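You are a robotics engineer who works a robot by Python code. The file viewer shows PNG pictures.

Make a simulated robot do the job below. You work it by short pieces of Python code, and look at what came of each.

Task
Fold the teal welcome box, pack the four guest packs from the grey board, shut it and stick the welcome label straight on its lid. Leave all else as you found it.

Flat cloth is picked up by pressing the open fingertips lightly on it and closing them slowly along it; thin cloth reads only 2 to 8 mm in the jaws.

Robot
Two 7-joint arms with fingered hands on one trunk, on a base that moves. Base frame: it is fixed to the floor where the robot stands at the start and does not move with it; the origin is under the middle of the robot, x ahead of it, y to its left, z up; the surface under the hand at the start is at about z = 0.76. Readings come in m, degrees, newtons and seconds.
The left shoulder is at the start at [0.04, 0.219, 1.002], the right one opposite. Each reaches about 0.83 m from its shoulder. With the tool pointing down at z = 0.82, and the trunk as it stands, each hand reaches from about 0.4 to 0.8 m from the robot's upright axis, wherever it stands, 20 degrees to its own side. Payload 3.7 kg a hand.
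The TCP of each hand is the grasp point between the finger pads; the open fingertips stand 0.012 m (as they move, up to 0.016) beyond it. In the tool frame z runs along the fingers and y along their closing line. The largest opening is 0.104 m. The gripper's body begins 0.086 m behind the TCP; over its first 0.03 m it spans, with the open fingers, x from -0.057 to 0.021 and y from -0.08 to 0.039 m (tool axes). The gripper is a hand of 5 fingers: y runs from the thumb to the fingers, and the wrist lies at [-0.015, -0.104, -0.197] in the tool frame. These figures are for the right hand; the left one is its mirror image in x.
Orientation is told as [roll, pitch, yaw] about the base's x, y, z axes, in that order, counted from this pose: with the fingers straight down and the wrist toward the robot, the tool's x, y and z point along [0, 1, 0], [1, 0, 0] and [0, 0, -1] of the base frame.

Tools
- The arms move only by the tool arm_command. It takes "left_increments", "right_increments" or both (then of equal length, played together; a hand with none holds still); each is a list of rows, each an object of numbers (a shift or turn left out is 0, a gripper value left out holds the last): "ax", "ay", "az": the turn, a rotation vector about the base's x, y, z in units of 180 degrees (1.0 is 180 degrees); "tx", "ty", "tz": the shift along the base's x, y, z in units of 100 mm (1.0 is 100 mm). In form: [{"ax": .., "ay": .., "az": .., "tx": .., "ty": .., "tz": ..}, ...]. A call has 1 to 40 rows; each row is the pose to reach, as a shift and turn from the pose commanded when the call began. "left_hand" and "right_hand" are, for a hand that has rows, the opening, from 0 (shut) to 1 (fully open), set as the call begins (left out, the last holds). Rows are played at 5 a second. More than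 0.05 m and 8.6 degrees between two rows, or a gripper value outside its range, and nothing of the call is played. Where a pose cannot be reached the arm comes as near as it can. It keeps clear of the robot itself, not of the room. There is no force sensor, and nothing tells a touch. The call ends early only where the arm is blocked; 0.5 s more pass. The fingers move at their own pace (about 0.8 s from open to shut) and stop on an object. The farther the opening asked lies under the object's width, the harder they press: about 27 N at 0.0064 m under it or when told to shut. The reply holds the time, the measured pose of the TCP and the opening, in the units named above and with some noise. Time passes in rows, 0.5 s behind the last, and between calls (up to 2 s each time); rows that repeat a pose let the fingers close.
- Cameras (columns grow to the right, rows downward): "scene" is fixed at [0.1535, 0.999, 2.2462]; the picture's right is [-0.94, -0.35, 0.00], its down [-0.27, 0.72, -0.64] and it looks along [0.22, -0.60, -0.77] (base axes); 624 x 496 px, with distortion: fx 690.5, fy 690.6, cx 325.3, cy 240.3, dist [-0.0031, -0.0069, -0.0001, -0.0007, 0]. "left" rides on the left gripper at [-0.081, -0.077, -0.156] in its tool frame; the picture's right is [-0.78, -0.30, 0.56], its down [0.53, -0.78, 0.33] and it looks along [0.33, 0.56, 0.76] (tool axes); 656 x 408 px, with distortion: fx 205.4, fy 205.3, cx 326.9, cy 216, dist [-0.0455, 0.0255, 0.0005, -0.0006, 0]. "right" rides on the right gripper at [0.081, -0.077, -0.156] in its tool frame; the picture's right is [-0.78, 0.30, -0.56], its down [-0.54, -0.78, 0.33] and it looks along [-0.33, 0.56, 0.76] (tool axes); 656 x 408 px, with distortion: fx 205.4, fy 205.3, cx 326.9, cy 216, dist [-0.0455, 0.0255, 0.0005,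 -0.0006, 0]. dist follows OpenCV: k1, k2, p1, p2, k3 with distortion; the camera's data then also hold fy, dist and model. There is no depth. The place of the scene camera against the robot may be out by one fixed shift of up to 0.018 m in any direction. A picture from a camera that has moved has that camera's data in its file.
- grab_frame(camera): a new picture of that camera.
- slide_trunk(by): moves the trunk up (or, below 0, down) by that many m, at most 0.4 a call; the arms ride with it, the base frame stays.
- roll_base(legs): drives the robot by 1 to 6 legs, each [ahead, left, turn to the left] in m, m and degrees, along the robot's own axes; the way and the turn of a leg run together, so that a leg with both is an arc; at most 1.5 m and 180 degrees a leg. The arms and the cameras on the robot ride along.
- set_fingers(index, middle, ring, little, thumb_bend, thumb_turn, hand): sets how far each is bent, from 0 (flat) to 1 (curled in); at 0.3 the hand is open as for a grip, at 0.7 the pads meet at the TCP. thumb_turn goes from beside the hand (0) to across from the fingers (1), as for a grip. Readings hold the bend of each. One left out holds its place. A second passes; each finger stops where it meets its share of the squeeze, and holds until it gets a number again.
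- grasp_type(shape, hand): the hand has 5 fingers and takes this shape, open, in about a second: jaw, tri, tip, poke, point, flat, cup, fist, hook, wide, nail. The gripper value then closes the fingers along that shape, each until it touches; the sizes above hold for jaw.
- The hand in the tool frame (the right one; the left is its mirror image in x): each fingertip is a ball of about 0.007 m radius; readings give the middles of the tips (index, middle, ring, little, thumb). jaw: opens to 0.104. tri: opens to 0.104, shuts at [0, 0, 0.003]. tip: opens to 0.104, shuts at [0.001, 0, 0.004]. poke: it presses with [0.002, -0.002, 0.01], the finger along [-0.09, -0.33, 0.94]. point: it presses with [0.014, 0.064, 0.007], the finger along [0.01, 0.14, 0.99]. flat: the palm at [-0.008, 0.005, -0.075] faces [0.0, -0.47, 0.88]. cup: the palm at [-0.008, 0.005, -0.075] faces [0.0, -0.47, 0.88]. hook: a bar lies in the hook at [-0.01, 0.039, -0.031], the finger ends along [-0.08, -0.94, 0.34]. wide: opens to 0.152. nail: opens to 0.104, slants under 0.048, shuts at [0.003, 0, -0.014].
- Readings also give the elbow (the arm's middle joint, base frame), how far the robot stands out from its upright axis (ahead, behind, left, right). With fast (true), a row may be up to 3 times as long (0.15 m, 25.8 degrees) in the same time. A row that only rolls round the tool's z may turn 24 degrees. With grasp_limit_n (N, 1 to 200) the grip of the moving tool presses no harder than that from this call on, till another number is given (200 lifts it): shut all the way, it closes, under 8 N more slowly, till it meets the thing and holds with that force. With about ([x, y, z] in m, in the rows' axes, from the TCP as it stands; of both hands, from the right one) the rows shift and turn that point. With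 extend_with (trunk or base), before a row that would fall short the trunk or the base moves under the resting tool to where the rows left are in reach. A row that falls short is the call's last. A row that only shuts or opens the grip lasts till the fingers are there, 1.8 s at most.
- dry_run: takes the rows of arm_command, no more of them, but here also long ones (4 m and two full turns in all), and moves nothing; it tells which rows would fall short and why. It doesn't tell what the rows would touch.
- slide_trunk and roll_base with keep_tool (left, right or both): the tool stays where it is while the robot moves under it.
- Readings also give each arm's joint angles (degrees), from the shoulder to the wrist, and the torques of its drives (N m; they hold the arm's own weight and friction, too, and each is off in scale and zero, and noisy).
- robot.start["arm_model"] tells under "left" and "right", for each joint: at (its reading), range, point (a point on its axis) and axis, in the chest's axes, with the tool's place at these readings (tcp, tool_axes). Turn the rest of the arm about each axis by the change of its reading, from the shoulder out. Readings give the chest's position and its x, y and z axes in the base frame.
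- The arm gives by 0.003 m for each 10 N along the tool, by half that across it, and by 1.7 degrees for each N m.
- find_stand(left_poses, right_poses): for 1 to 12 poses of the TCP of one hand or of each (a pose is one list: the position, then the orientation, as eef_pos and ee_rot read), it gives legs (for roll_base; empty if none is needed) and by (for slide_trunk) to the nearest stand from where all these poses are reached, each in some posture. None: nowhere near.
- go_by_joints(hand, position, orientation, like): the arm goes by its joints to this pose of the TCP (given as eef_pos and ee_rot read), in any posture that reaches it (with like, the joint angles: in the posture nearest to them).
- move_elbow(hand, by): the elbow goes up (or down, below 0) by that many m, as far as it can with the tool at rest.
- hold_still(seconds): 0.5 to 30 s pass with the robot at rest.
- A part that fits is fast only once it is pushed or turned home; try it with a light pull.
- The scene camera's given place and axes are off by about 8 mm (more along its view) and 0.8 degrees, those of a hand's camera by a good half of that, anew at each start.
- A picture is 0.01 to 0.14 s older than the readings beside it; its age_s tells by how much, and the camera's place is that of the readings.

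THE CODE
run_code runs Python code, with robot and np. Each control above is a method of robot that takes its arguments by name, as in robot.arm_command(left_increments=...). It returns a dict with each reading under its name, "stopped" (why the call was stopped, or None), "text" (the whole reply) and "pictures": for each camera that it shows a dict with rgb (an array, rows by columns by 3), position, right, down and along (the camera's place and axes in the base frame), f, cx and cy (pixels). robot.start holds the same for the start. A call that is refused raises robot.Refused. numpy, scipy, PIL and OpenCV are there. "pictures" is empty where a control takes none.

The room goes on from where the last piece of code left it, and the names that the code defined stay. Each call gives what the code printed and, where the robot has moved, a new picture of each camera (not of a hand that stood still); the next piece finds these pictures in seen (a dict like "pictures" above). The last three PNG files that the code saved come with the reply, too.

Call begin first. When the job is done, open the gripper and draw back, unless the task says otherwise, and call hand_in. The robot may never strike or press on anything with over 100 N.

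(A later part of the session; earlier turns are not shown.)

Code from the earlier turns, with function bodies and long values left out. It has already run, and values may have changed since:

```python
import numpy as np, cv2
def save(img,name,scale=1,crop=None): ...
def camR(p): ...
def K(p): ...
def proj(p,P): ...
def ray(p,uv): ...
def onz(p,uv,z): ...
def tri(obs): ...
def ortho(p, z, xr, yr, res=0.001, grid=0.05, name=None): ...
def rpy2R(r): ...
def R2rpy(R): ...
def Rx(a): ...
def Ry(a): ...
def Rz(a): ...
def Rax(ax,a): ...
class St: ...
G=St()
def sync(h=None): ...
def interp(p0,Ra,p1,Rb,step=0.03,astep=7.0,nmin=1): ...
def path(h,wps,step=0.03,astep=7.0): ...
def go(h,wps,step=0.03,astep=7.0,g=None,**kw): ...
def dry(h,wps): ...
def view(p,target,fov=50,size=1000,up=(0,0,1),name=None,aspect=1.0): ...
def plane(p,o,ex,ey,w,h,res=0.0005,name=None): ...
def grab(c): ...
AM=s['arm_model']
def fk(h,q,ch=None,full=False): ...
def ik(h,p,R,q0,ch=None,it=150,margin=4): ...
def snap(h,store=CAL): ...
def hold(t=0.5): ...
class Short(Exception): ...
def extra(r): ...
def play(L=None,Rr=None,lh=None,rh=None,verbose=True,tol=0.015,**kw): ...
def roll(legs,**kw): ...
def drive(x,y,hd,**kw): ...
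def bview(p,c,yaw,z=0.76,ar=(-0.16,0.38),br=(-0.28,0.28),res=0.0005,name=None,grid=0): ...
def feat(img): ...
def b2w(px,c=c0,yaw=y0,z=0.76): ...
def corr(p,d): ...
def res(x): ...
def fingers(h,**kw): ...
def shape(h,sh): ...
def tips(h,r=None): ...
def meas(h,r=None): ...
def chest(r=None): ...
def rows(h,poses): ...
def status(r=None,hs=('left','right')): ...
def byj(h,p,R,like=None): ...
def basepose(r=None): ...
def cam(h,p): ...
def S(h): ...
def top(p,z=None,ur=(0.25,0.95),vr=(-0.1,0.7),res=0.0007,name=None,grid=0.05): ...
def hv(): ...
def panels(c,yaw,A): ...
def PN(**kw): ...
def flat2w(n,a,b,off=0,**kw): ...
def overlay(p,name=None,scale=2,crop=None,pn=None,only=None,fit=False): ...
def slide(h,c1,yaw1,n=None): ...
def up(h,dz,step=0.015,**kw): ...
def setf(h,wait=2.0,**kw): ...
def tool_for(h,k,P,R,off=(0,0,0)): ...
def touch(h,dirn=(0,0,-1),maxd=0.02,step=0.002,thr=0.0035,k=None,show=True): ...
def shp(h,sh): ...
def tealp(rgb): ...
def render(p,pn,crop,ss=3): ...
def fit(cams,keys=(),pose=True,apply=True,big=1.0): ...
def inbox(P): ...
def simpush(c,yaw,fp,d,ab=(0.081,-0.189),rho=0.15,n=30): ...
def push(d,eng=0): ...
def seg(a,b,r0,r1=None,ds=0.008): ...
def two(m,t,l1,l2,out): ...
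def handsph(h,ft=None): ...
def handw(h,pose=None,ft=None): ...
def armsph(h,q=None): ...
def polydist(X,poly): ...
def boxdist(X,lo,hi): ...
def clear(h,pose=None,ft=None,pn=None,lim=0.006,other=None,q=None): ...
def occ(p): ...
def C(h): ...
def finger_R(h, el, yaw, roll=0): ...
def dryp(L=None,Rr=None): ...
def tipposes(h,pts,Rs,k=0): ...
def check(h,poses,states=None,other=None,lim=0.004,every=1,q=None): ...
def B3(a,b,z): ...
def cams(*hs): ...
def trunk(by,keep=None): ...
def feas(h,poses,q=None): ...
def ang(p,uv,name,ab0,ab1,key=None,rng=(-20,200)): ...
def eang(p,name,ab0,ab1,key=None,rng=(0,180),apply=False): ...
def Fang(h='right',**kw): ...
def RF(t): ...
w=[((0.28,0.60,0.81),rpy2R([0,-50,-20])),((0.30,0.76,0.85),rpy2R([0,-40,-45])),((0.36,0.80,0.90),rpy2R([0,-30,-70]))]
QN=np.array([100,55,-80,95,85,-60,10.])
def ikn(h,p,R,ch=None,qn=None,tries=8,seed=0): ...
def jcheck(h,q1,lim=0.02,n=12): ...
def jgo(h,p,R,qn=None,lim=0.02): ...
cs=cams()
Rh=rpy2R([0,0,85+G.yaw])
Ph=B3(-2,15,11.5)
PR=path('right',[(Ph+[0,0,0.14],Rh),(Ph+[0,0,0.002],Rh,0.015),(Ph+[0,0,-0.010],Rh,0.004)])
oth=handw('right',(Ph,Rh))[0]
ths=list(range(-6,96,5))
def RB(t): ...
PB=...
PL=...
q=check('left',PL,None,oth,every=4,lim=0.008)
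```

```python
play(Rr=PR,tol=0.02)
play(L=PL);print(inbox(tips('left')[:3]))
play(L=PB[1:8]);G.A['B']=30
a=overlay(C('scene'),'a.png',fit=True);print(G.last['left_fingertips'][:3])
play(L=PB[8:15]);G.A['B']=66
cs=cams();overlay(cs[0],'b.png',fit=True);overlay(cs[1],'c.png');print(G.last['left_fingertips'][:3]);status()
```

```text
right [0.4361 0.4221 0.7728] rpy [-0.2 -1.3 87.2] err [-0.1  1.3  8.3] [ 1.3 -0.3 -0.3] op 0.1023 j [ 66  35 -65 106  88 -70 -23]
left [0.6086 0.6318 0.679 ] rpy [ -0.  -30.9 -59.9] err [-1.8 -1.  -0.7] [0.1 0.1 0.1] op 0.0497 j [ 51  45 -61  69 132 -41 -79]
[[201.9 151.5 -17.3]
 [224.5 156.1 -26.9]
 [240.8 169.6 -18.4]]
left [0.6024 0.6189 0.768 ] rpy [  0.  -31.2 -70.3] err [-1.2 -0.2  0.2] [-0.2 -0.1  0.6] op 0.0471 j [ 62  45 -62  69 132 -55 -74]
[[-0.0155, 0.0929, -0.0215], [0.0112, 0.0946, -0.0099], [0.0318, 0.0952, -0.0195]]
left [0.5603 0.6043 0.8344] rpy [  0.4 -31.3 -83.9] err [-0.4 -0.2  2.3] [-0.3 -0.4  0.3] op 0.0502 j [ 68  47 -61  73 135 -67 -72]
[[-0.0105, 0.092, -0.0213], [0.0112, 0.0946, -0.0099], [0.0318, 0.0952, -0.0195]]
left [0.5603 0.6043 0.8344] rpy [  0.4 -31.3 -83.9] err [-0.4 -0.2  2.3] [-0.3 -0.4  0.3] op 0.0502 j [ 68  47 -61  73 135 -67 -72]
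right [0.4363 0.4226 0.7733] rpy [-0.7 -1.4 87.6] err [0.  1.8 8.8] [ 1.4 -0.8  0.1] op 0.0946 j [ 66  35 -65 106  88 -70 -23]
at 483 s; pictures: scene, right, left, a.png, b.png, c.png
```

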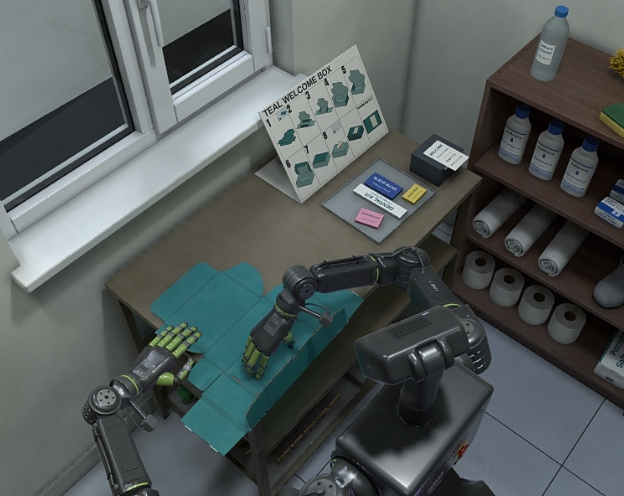

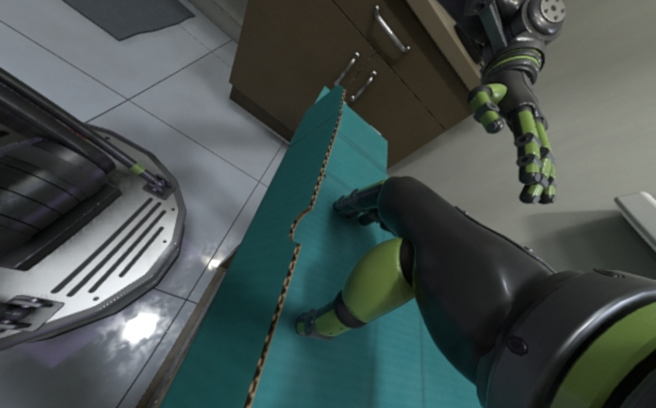

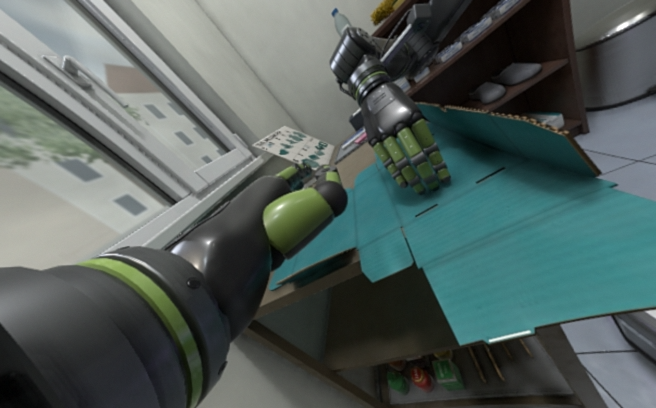

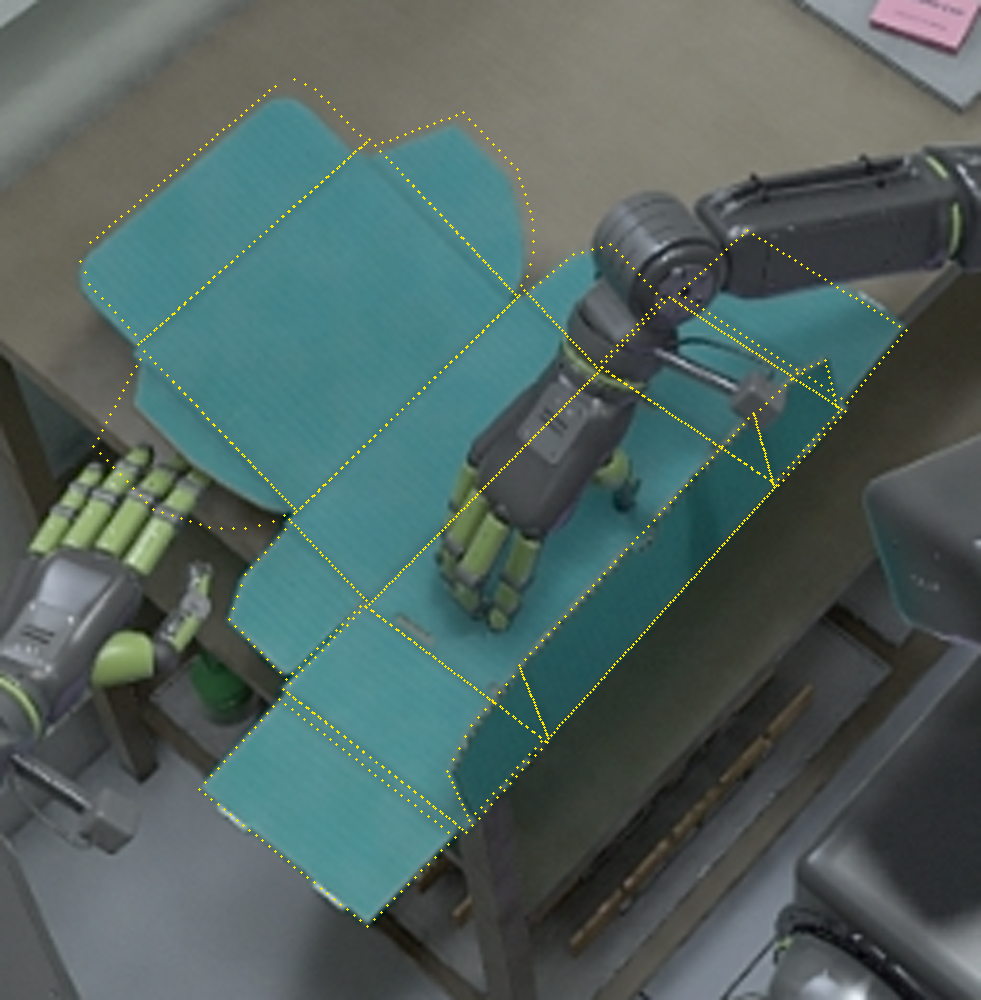

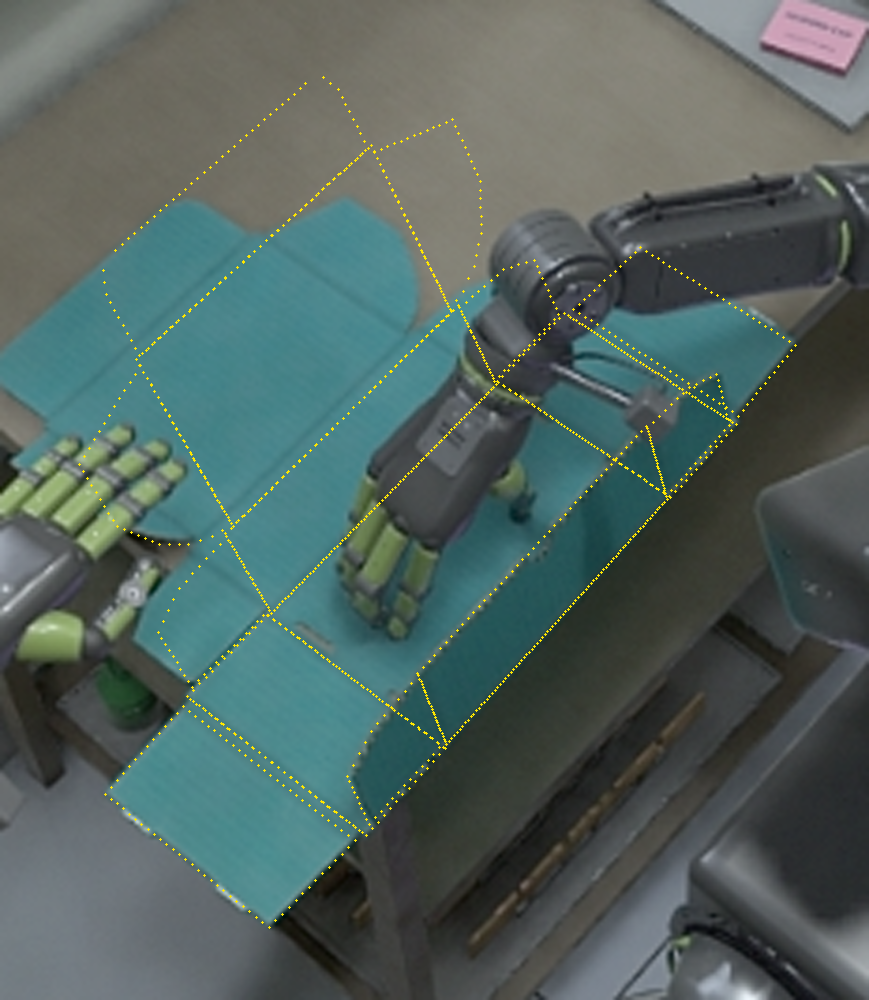

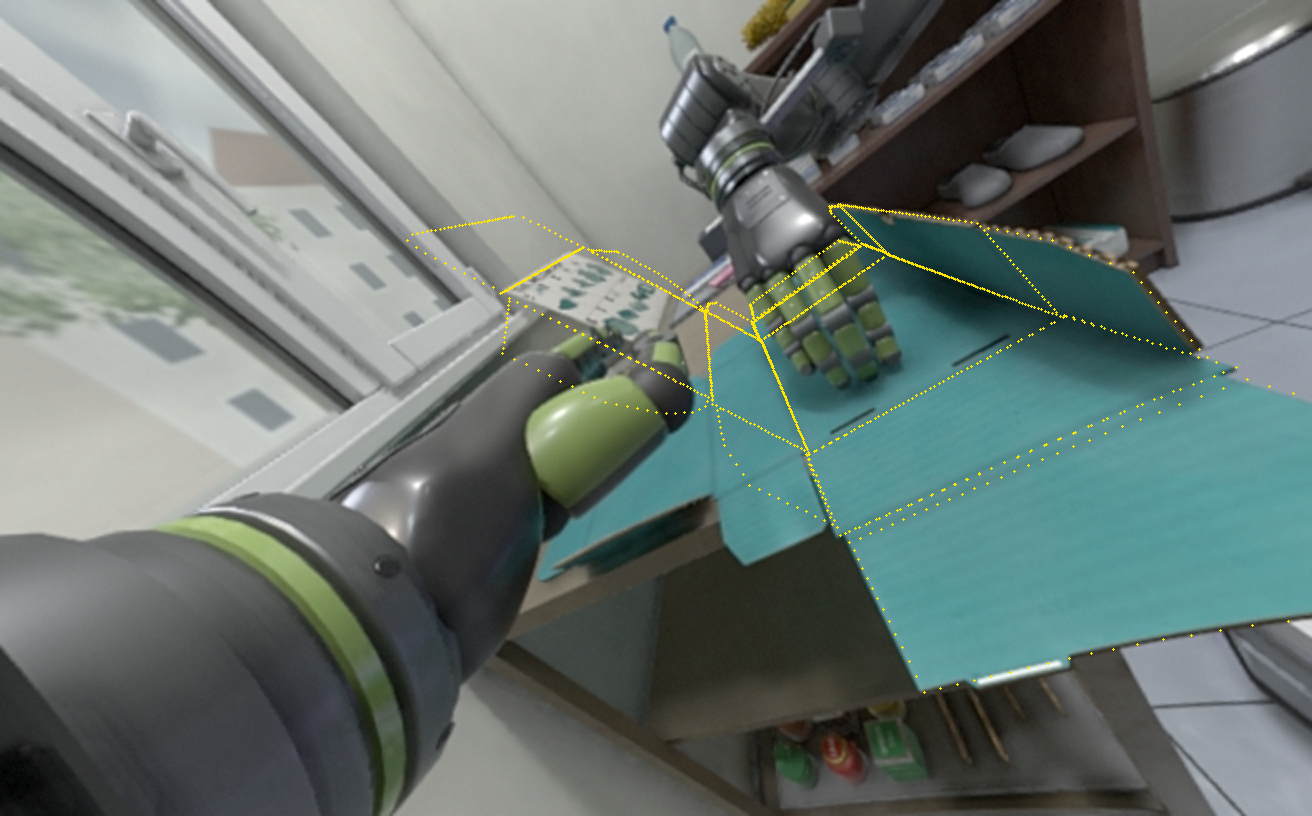

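```python
G.A.update(B=2,wL=35)
go('left',[(G.cmd['left'][0]+[0.01,0.09,0.0],finger_R('left',3,-75))],0.02)
print(setf('left',index=0.03,middle=0.03,ring=0.03,little=0.03,thumb_bend=0.5,thumb_turn=0.5))
cs=cams();fit(cs,['B','lid','wL'],pose=False);fit(cs,['B','lid','wL'])
overlay(cs[0],'b.png',fit=True);overlay(cs[1],'c.png');
```

```text
left [0.5685 0.6934 0.8335] rpy [  0.3 -28.2 -75.1] err [-2.1 -1.1  1.4] [-0.1 -0.3  0. ] op 0.05 j [ 69  55 -61  70 135 -69 -72]
[[-0.0105  0.092  -0.0213]
 [ 0.0105  0.1027 -0.0158]
 [ 0.0318  0.0952 -0.0195]
 [ 0.0519  0.0751 -0.0337]
 [-0.062  -0.0331 -0.0135]]
fit [0.4389 0.406 ] 2.5 {'B': np.float64(2.8), 'lid': np.float64(-3.2), 'wL': np.float64(44.0)}
fit [0.4401 0.4041] 2.5 {'B': np.float64(2.7), 'lid': np.float64(-2.8), 'wL': np.float64(43.7)}
at 498 s; pictures: scene, left, b.png, c.png
```

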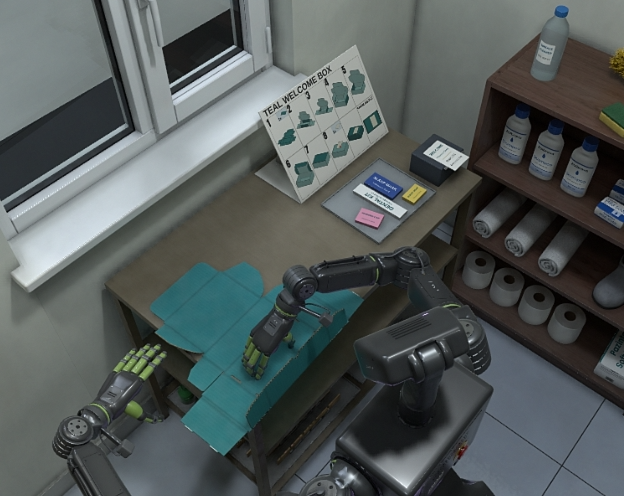

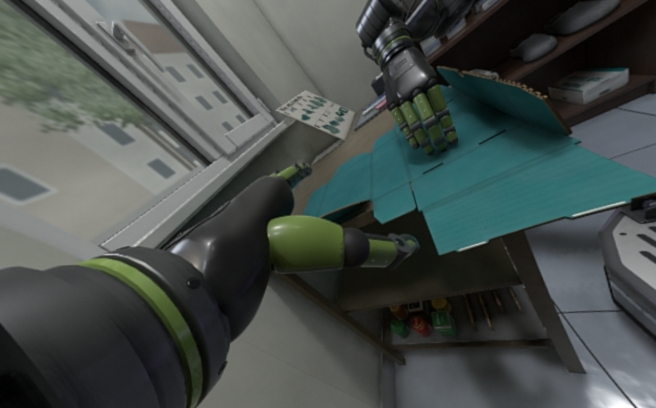

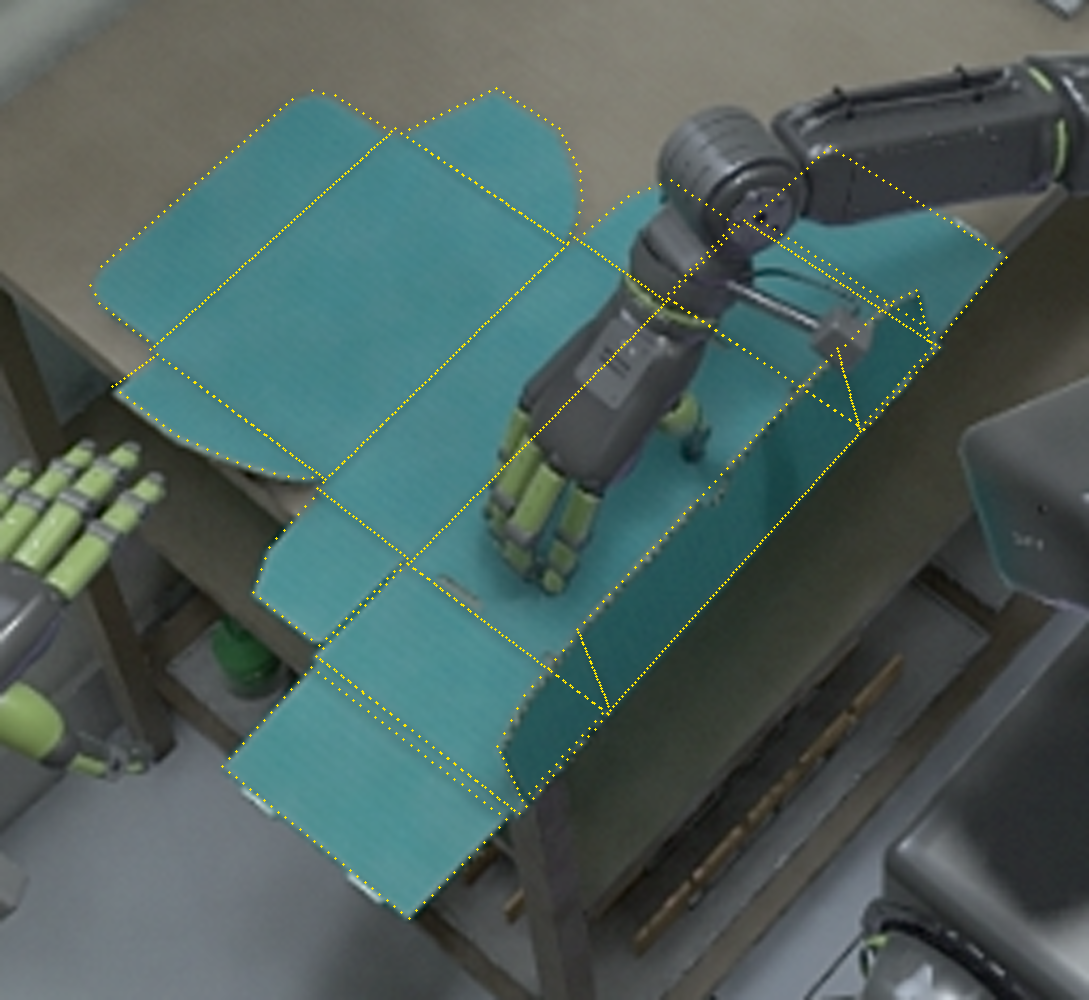

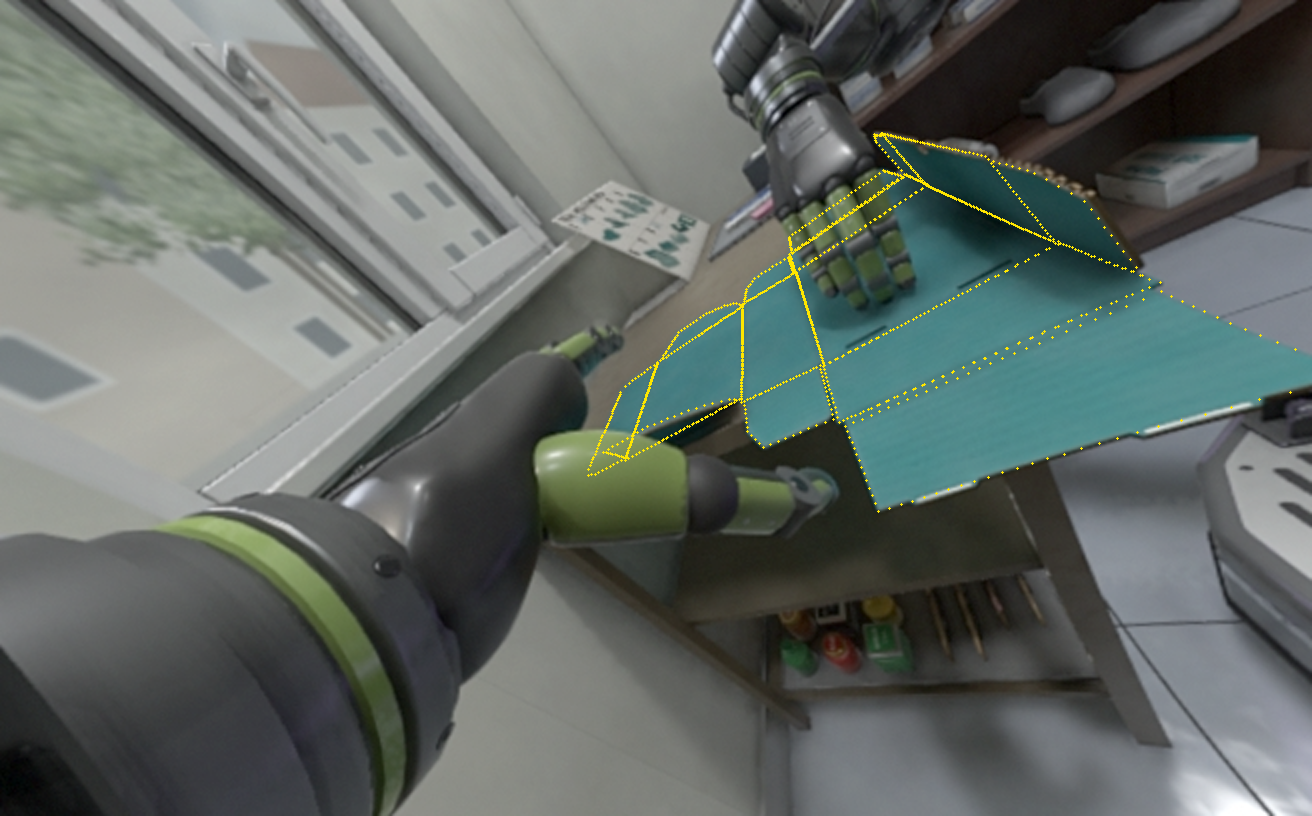

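```python
G.c=np.array([0.4393,0.4055])
print(setf('left',thumb_bend=0.1,thumb_turn=1.0))
Rl=finger_R('left',4,-80)
ptsL=[B3(205,200,30),B3(205,150,7),B3(205,124,5.5),B3(205,114,7),B3(205,104,10),B3(205,92,14),B3(204,75,18)]
PW=tipposes('left',ptsL,Rl,k=1)
oth=handw('right')[0]
PL=path('left',[(PW[0][0]+[0,0.02,0.03],Rl),PW[0],PW[1]],0.02)
q=check('left',PL,None,oth,every=3,lim=0.008);check('left',PW,[dict(B=b,lid=0) for b in(0,0,0,3,6,9,12)],oth,q=q)
assert feas('left',PL+PW)<0.002
play(L=PL);print(inbox(tips('left')[:3]))
go('left',PW[2:],0.004);print(inbox(tips('left')[:3]))
G.A.update(B=6,lid=6)
cs=cams();fit(cs,['B','lid','wL'],pose=False)
overlay(cs[0],'b.png',fit=True);overlay(cs[1],'c.png');
```

```text
[[-0.0105  0.092  -0.0213]
 [ 0.0105  0.1027 -0.0158]
 [ 0.0318  0.0952 -0.0195]
 [ 0.0519  0.0751 -0.0337]
 [-0.0001 -0.0745 -0.0047]]
0   [ 69  52 -61  65 135 -71 -75] {}
3   [ 69  43 -62  46 134 -80 -86] {}
6   [ 67  37 -63  38 133 -80 -92] {}
9   [ 64  35 -64  43 133 -73 -91] {}
0 {'B': 0, 'lid': 0}  [ 67  37 -63  38 133 -80 -92] {}
1 {'B': 0, 'lid': 0}  [ 64  35 -64  43 133 -73 -90] {}
2 {'B': 0, 'lid': 0}  [ 64  33 -64  46 132 -70 -88] {'wL:middletip': 0, 'table:middletip': 1, 'table:middle': 2, 'table:indextip': 1, 'table:ringtip': 1}
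3 {'B': 3, 'lid': 0}  [ 64  33 -64  47 132 -68 -87] {'lid:middletip': 0, 'wL:middletip': -3, 'wL:middle': 2, 'wL:indextip': 2, 'table:middletip': 3, 'table:ring': 4, 'table:middle': 4, 'table:indextip': 3, 'table:ringtip': 2}
4 {'B': 6, 'lid': 0}  [ 64  33 -65  48 131 -67 -86] {'lid:middletip': -6, 'lid:middle': -1, 'lid:indextip': 0, 'lid:ringtip': 3, 'wL:middletip': -6, 'wL:middle': -3, 'wL:indextip': -3, 'wL:ringtip': 2, 'wL:index': 0}
5 {'B': 9, 'lid': 0}  [ 65  32 -65  50 131 -66 -84] {'lid:middletip': -3, 'lid:ring': 1, 'lid:middle': -5, 'lid:indextip': -7, 'lid:ringtip': 0, 'lid:index': -5, 'wL:ring': 1, 'wL:middle': -4, 'wL:indextip': -4, 'wL:ringtip': 0, 'wL:index': -7}
6 {'B': 12, 'lid': 0}  [ 65  31 -66  52 130 -64 -82] {'lid:middletip': 0, 'lid:ring': 0, 'lid:middle': -6, 'lid:indextip': -5, 'lid:index': -8, 'wL:ring': 0, 'wL:middle': -5, 'wL:index': -8}
left [0.61   0.644  0.7104] rpy [  0.1 -27.1 -80.1] err [-2.5 -1.6  1.1] [-0.1 -0.1 -0.1] op 0.1546 j [ 64  35 -63  44 132 -73 -90]
[[179.8 157.8   8.3]
 [202.2 148.6   8.3]
 [222.3 159.7   8.2]]
left [0.6144 0.5708 0.7184] rpy [  0.  -27.1 -79.9] err [-0.4  0.2 -1.9] [-0.1 -0.   0.1] op 0.1545 j [ 64  32 -65  52 130 -64 -83]
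[[181.3  84.5  16.3]
 [206.6  73.   23.5]
 [223.8  86.5  16.1]]
fit [0.4393 0.4055] 2.5 {'B': np.float64(19.5), 'lid': np.float64(-8.8), 'wL': np.float64(32.0)}
at 513 s; pictures: scene, left, b.png, c.png
```

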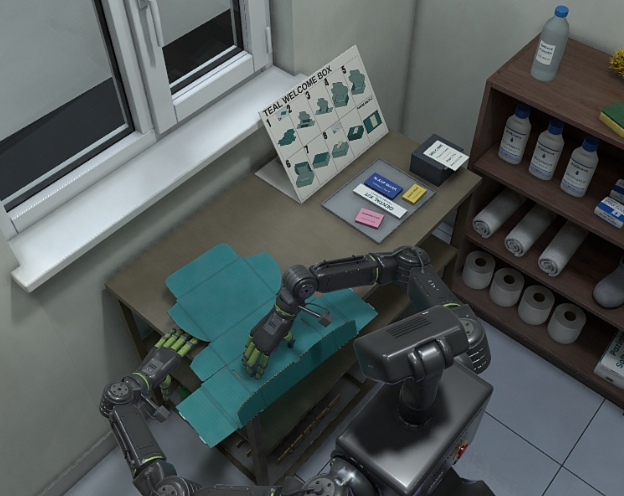

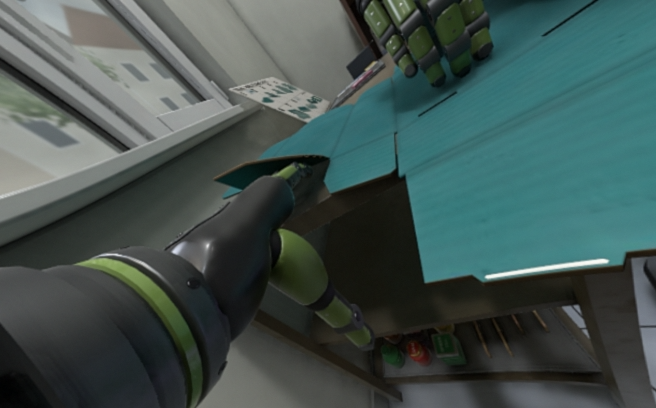

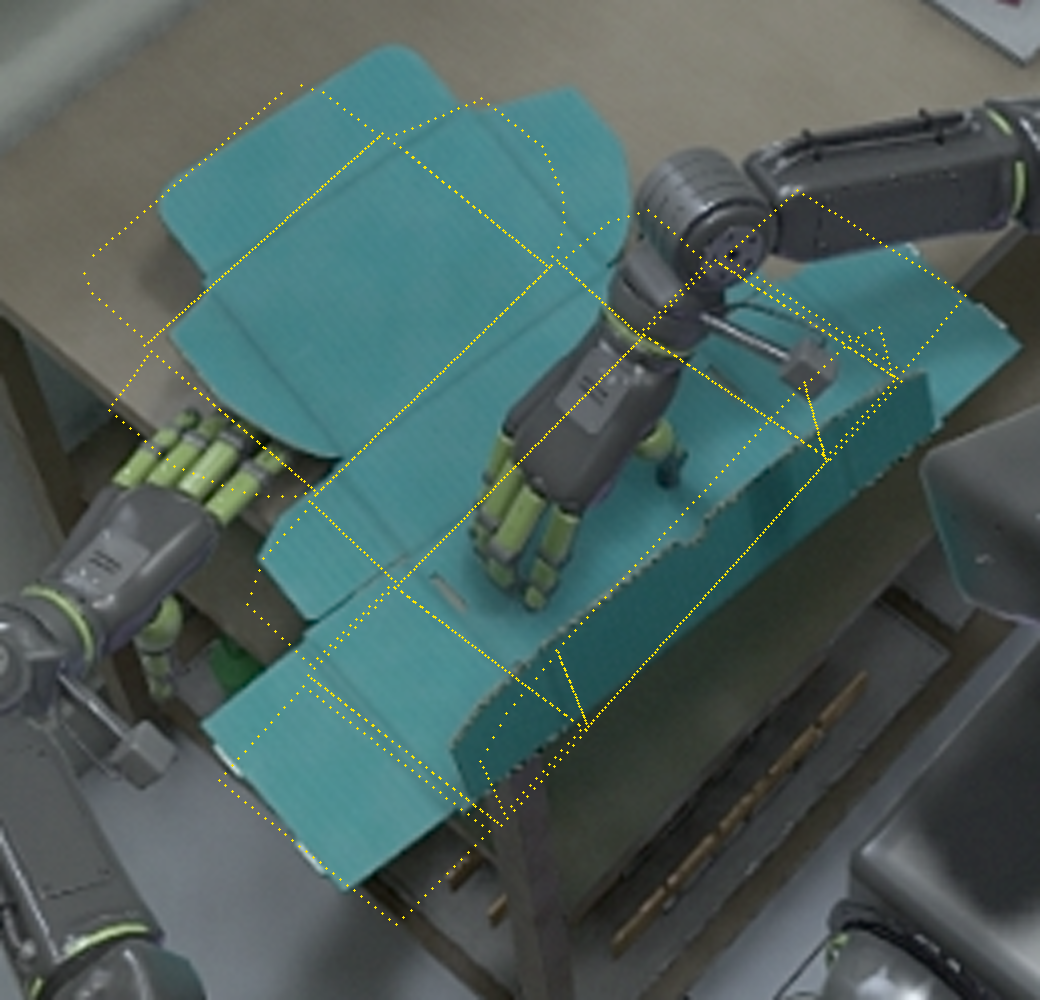

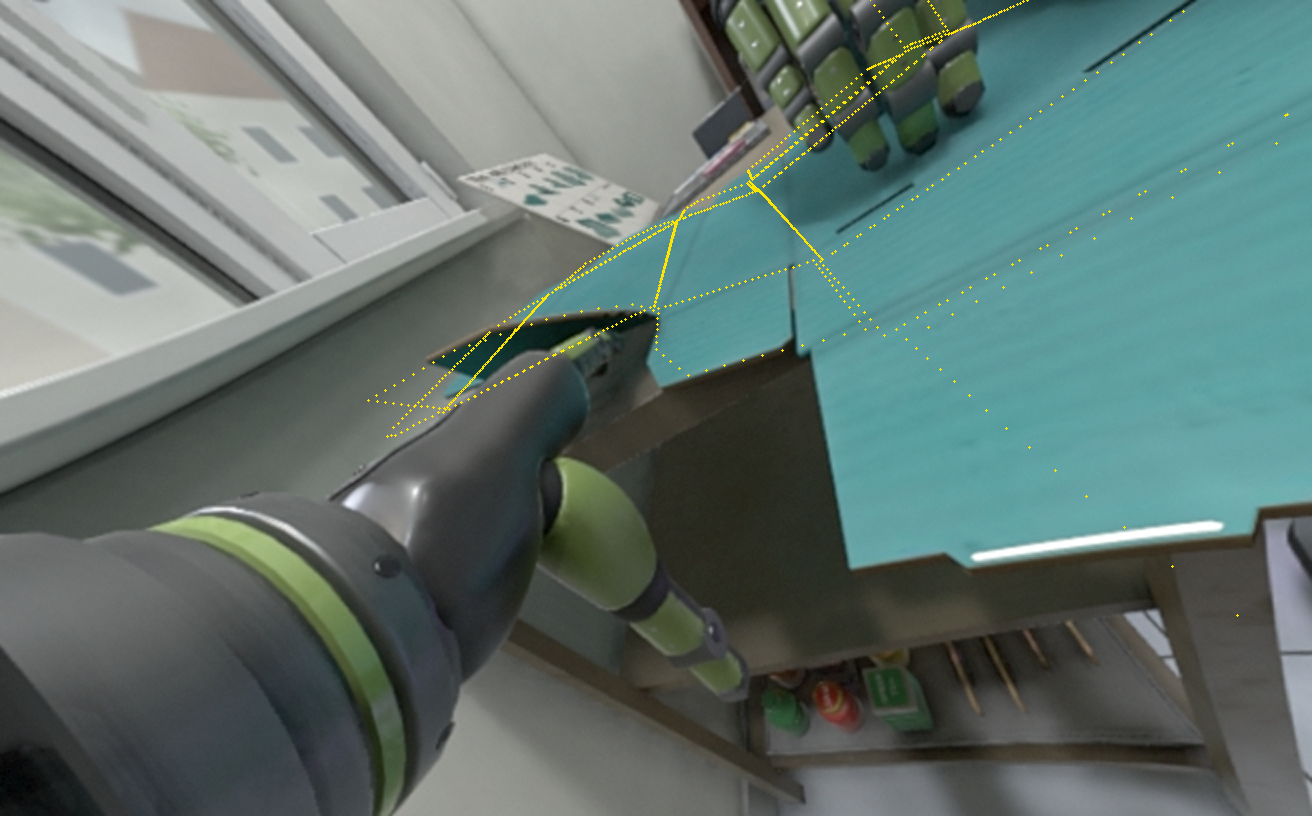

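```python
G.yaw=-9;G.c=np.array([0.43,0.40]);G.A.update(B=10,lid=0,wL=50)
fit([cs[0]],['B','lid','wL'],big=1.5);fit(cs,['B','lid','wL'])
overlay(cs[0],'b.png',fit=True);overlay(cs[1],'c.png');print(inbox(tips('left')));print(inbox(tips('right')));print(clear('left'));status()
```

```text
fit [0.428  0.4033] -7.0 {'B': np.float64(14.4), 'lid': np.float64(3.4), 'wL': np.float64(45.3)}
fit [0.4299 0.4037] -7.2 {'B': np.float64(8.7), 'lid': np.float64(4.5), 'wL': np.float64(39.0)}
[[173.6 116.9  16.3]
 [200.4 109.8  23.5]
 [215.  126.   16.1]
 [227.  155.2  19.6]
 [141.7 254.3 -74.4]]
[[ -2.9  75.    8.6]
 [ 15.1  78.    7.3]
 [ 30.6  80.3  11.2]
 [ 45.2  78.3  30.2]
 [  9.9 -37.4   7.3]]
{'lid:middletip': -4, 'lid:middle': 5, 'lid:indextip': 3, 'wL:middletip': -6, 'wL:middle': -2, 'wL:indextip': -1, 'wL:index': 1}
left [0.6144 0.5708 0.7184] rpy [  0.  -27.1 -79.9] err [-0.4  0.2 -1.9] [-0.1 -0.   0.1] op 0.1545 j [ 64  32 -65  52 130 -64 -83]
right [0.439  0.4218 0.7726] rpy [-0.6 -1.3 86.9] err [2.8 0.9 8.1] [ 1.3 -0.7 -0.6] op 0.091 j [ 66  35 -65 107  88 -70 -23]
at 513 s; pictures: b.png, c.png
```

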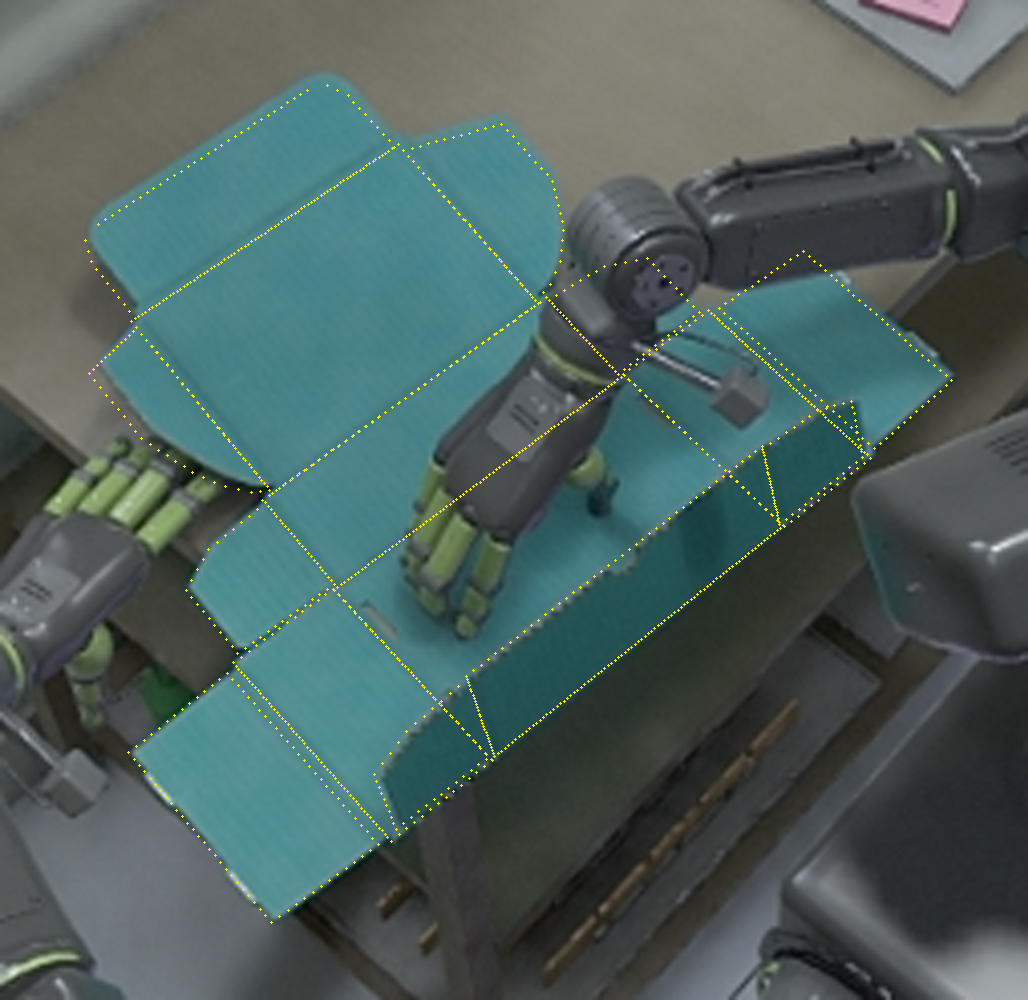

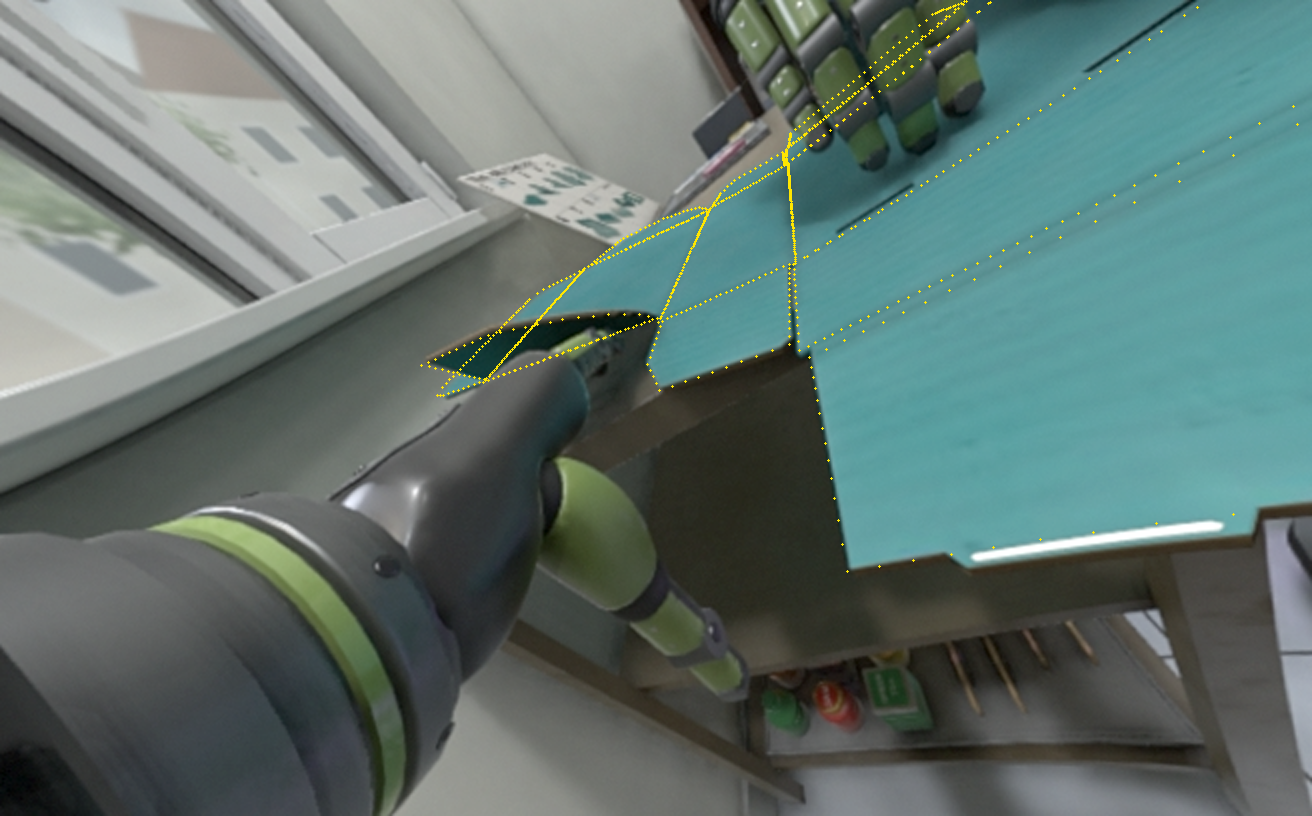

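```python
go('right',[(G.cmd['right'][0]+[0,0,-0.007],None)],step=0.003,tol=0.025);print(G.last['right_joint torques'],G.last['right_fingertips'])
Bv=Rz(G.yaw)[:,1];Av=Rz(G.yaw)[:,0]
go('left',[(G.cmd['left'][0]-0.018*Bv+[0,0,-0.004],None)],0.003)
cs=cams();fit(cs,['B','lid','wL']);print(inbox(tips('left')))
overlay(cs[0],'b.png',fit=True);overlay(cs[1],'c.png');
```

```text
right [0.4378 0.4228 0.7726] rpy [-1.  -1.4 87.4] err [ 1.5  2.  15.1] [ 1.4 -1.1 -0.1] op 0.0923 j [ 66  35 -65 106  88 -70 -23]
[3.16, 1.45, -3.71, 0.42, -0.84, -2.06, -0.09] [[0.0057, 0.0564, 0.0022], [-0.0113, 0.0594, 0.0028], [-0.0282, 0.0594, 0.0], [-0.0428, 0.0568, -0.0189], [0.0017, -0.0582, 0.0012]]
left [0.6116 0.5558 0.718 ] rpy [ -0.1 -27.5 -79.2] err [-0.9  3.1  1.7] [-0.5 -0.   0.8] op 0.155 j [ 63  31 -64  54 129 -61 -81]
fit [0.4254 0.4019] -9.7 {'B': np.float64(15.6), 'lid': np.float64(1.4), 'wL': np.float64(39.8)}
[[172.7 109.9  16.2]
 [196.1 108.9  16.6]
 [213.9 123.7  16.2]
 [224.1 153.6  19.5]
 [133.5 247.1 -75.2]]
at 520 s; pictures: scene, left, b.png, c.png
```

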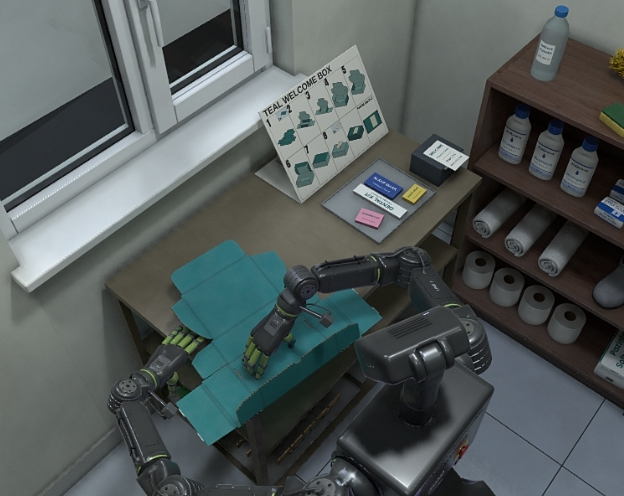

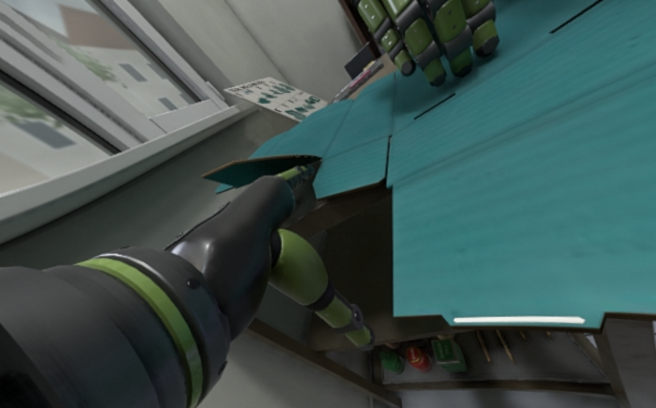

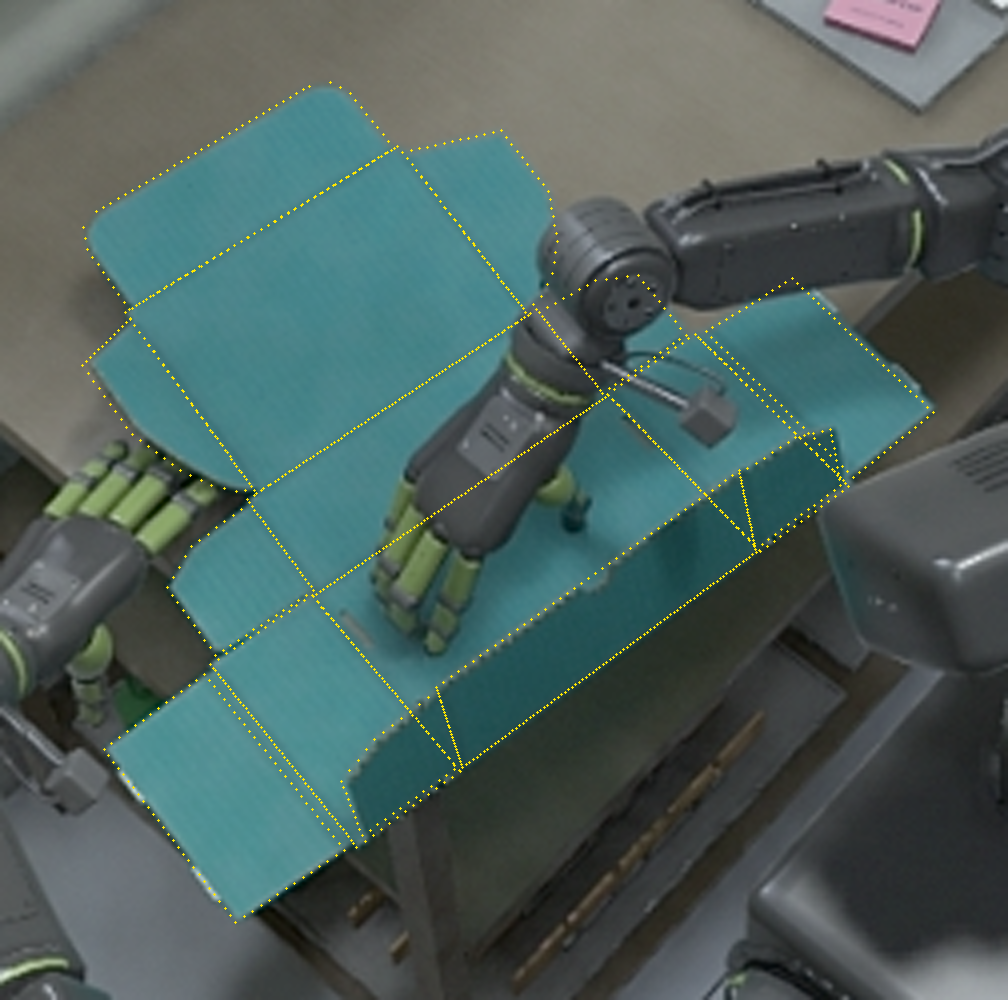

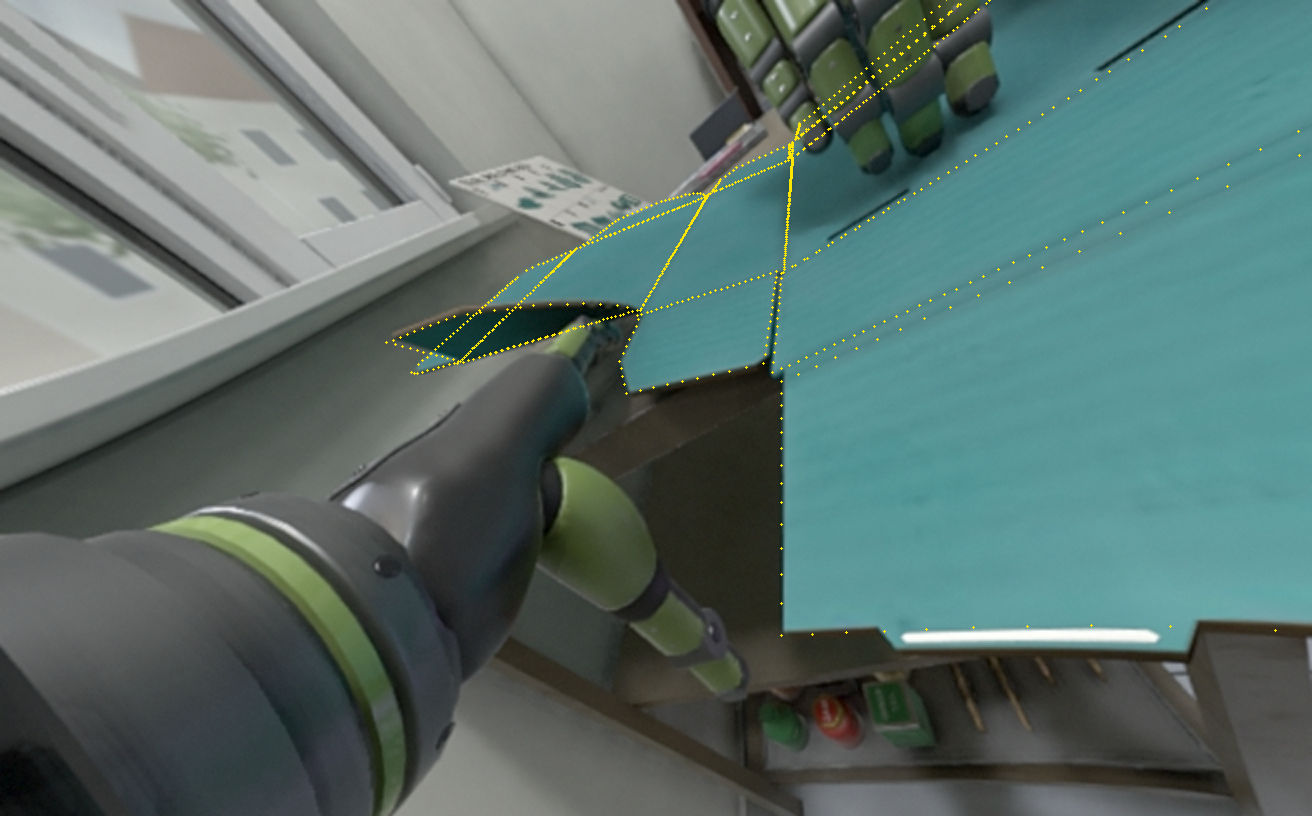

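```python
print(G.last['left_fingertips'],G.last['left_bend'],G.last['left_joint torques'])
ps=[grab('left')['rgb'].astype(float) for i in range(4)];im=(255*(np.mean(ps,0)/255)**0.55).astype(np.uint8)
save(im,'a.png',7,(190,120,370,240))
ps=[grab('right')['rgb'].astype(float) for i in range(2)];im=(255*(np.mean(ps,0)/255)**0.6).astype(np.uint8)
save(im,'b.png',2)
```

```text
[[-0.0116, 0.0939, -0.0201], [0.01, 0.1022, -0.0163], [0.0318, 0.0952, -0.0195], [0.0519, 0.0751, -0.0337], [-0.0001, -0.0745, -0.0047]] [0.01, 0.03, 0.03, 0.02, 0.12, 0.97] [17.75, -3.53, 4.24, 6.86, 1.88, -0.5, -0.03]
at 525 s; pictures: a.png, b.png
```

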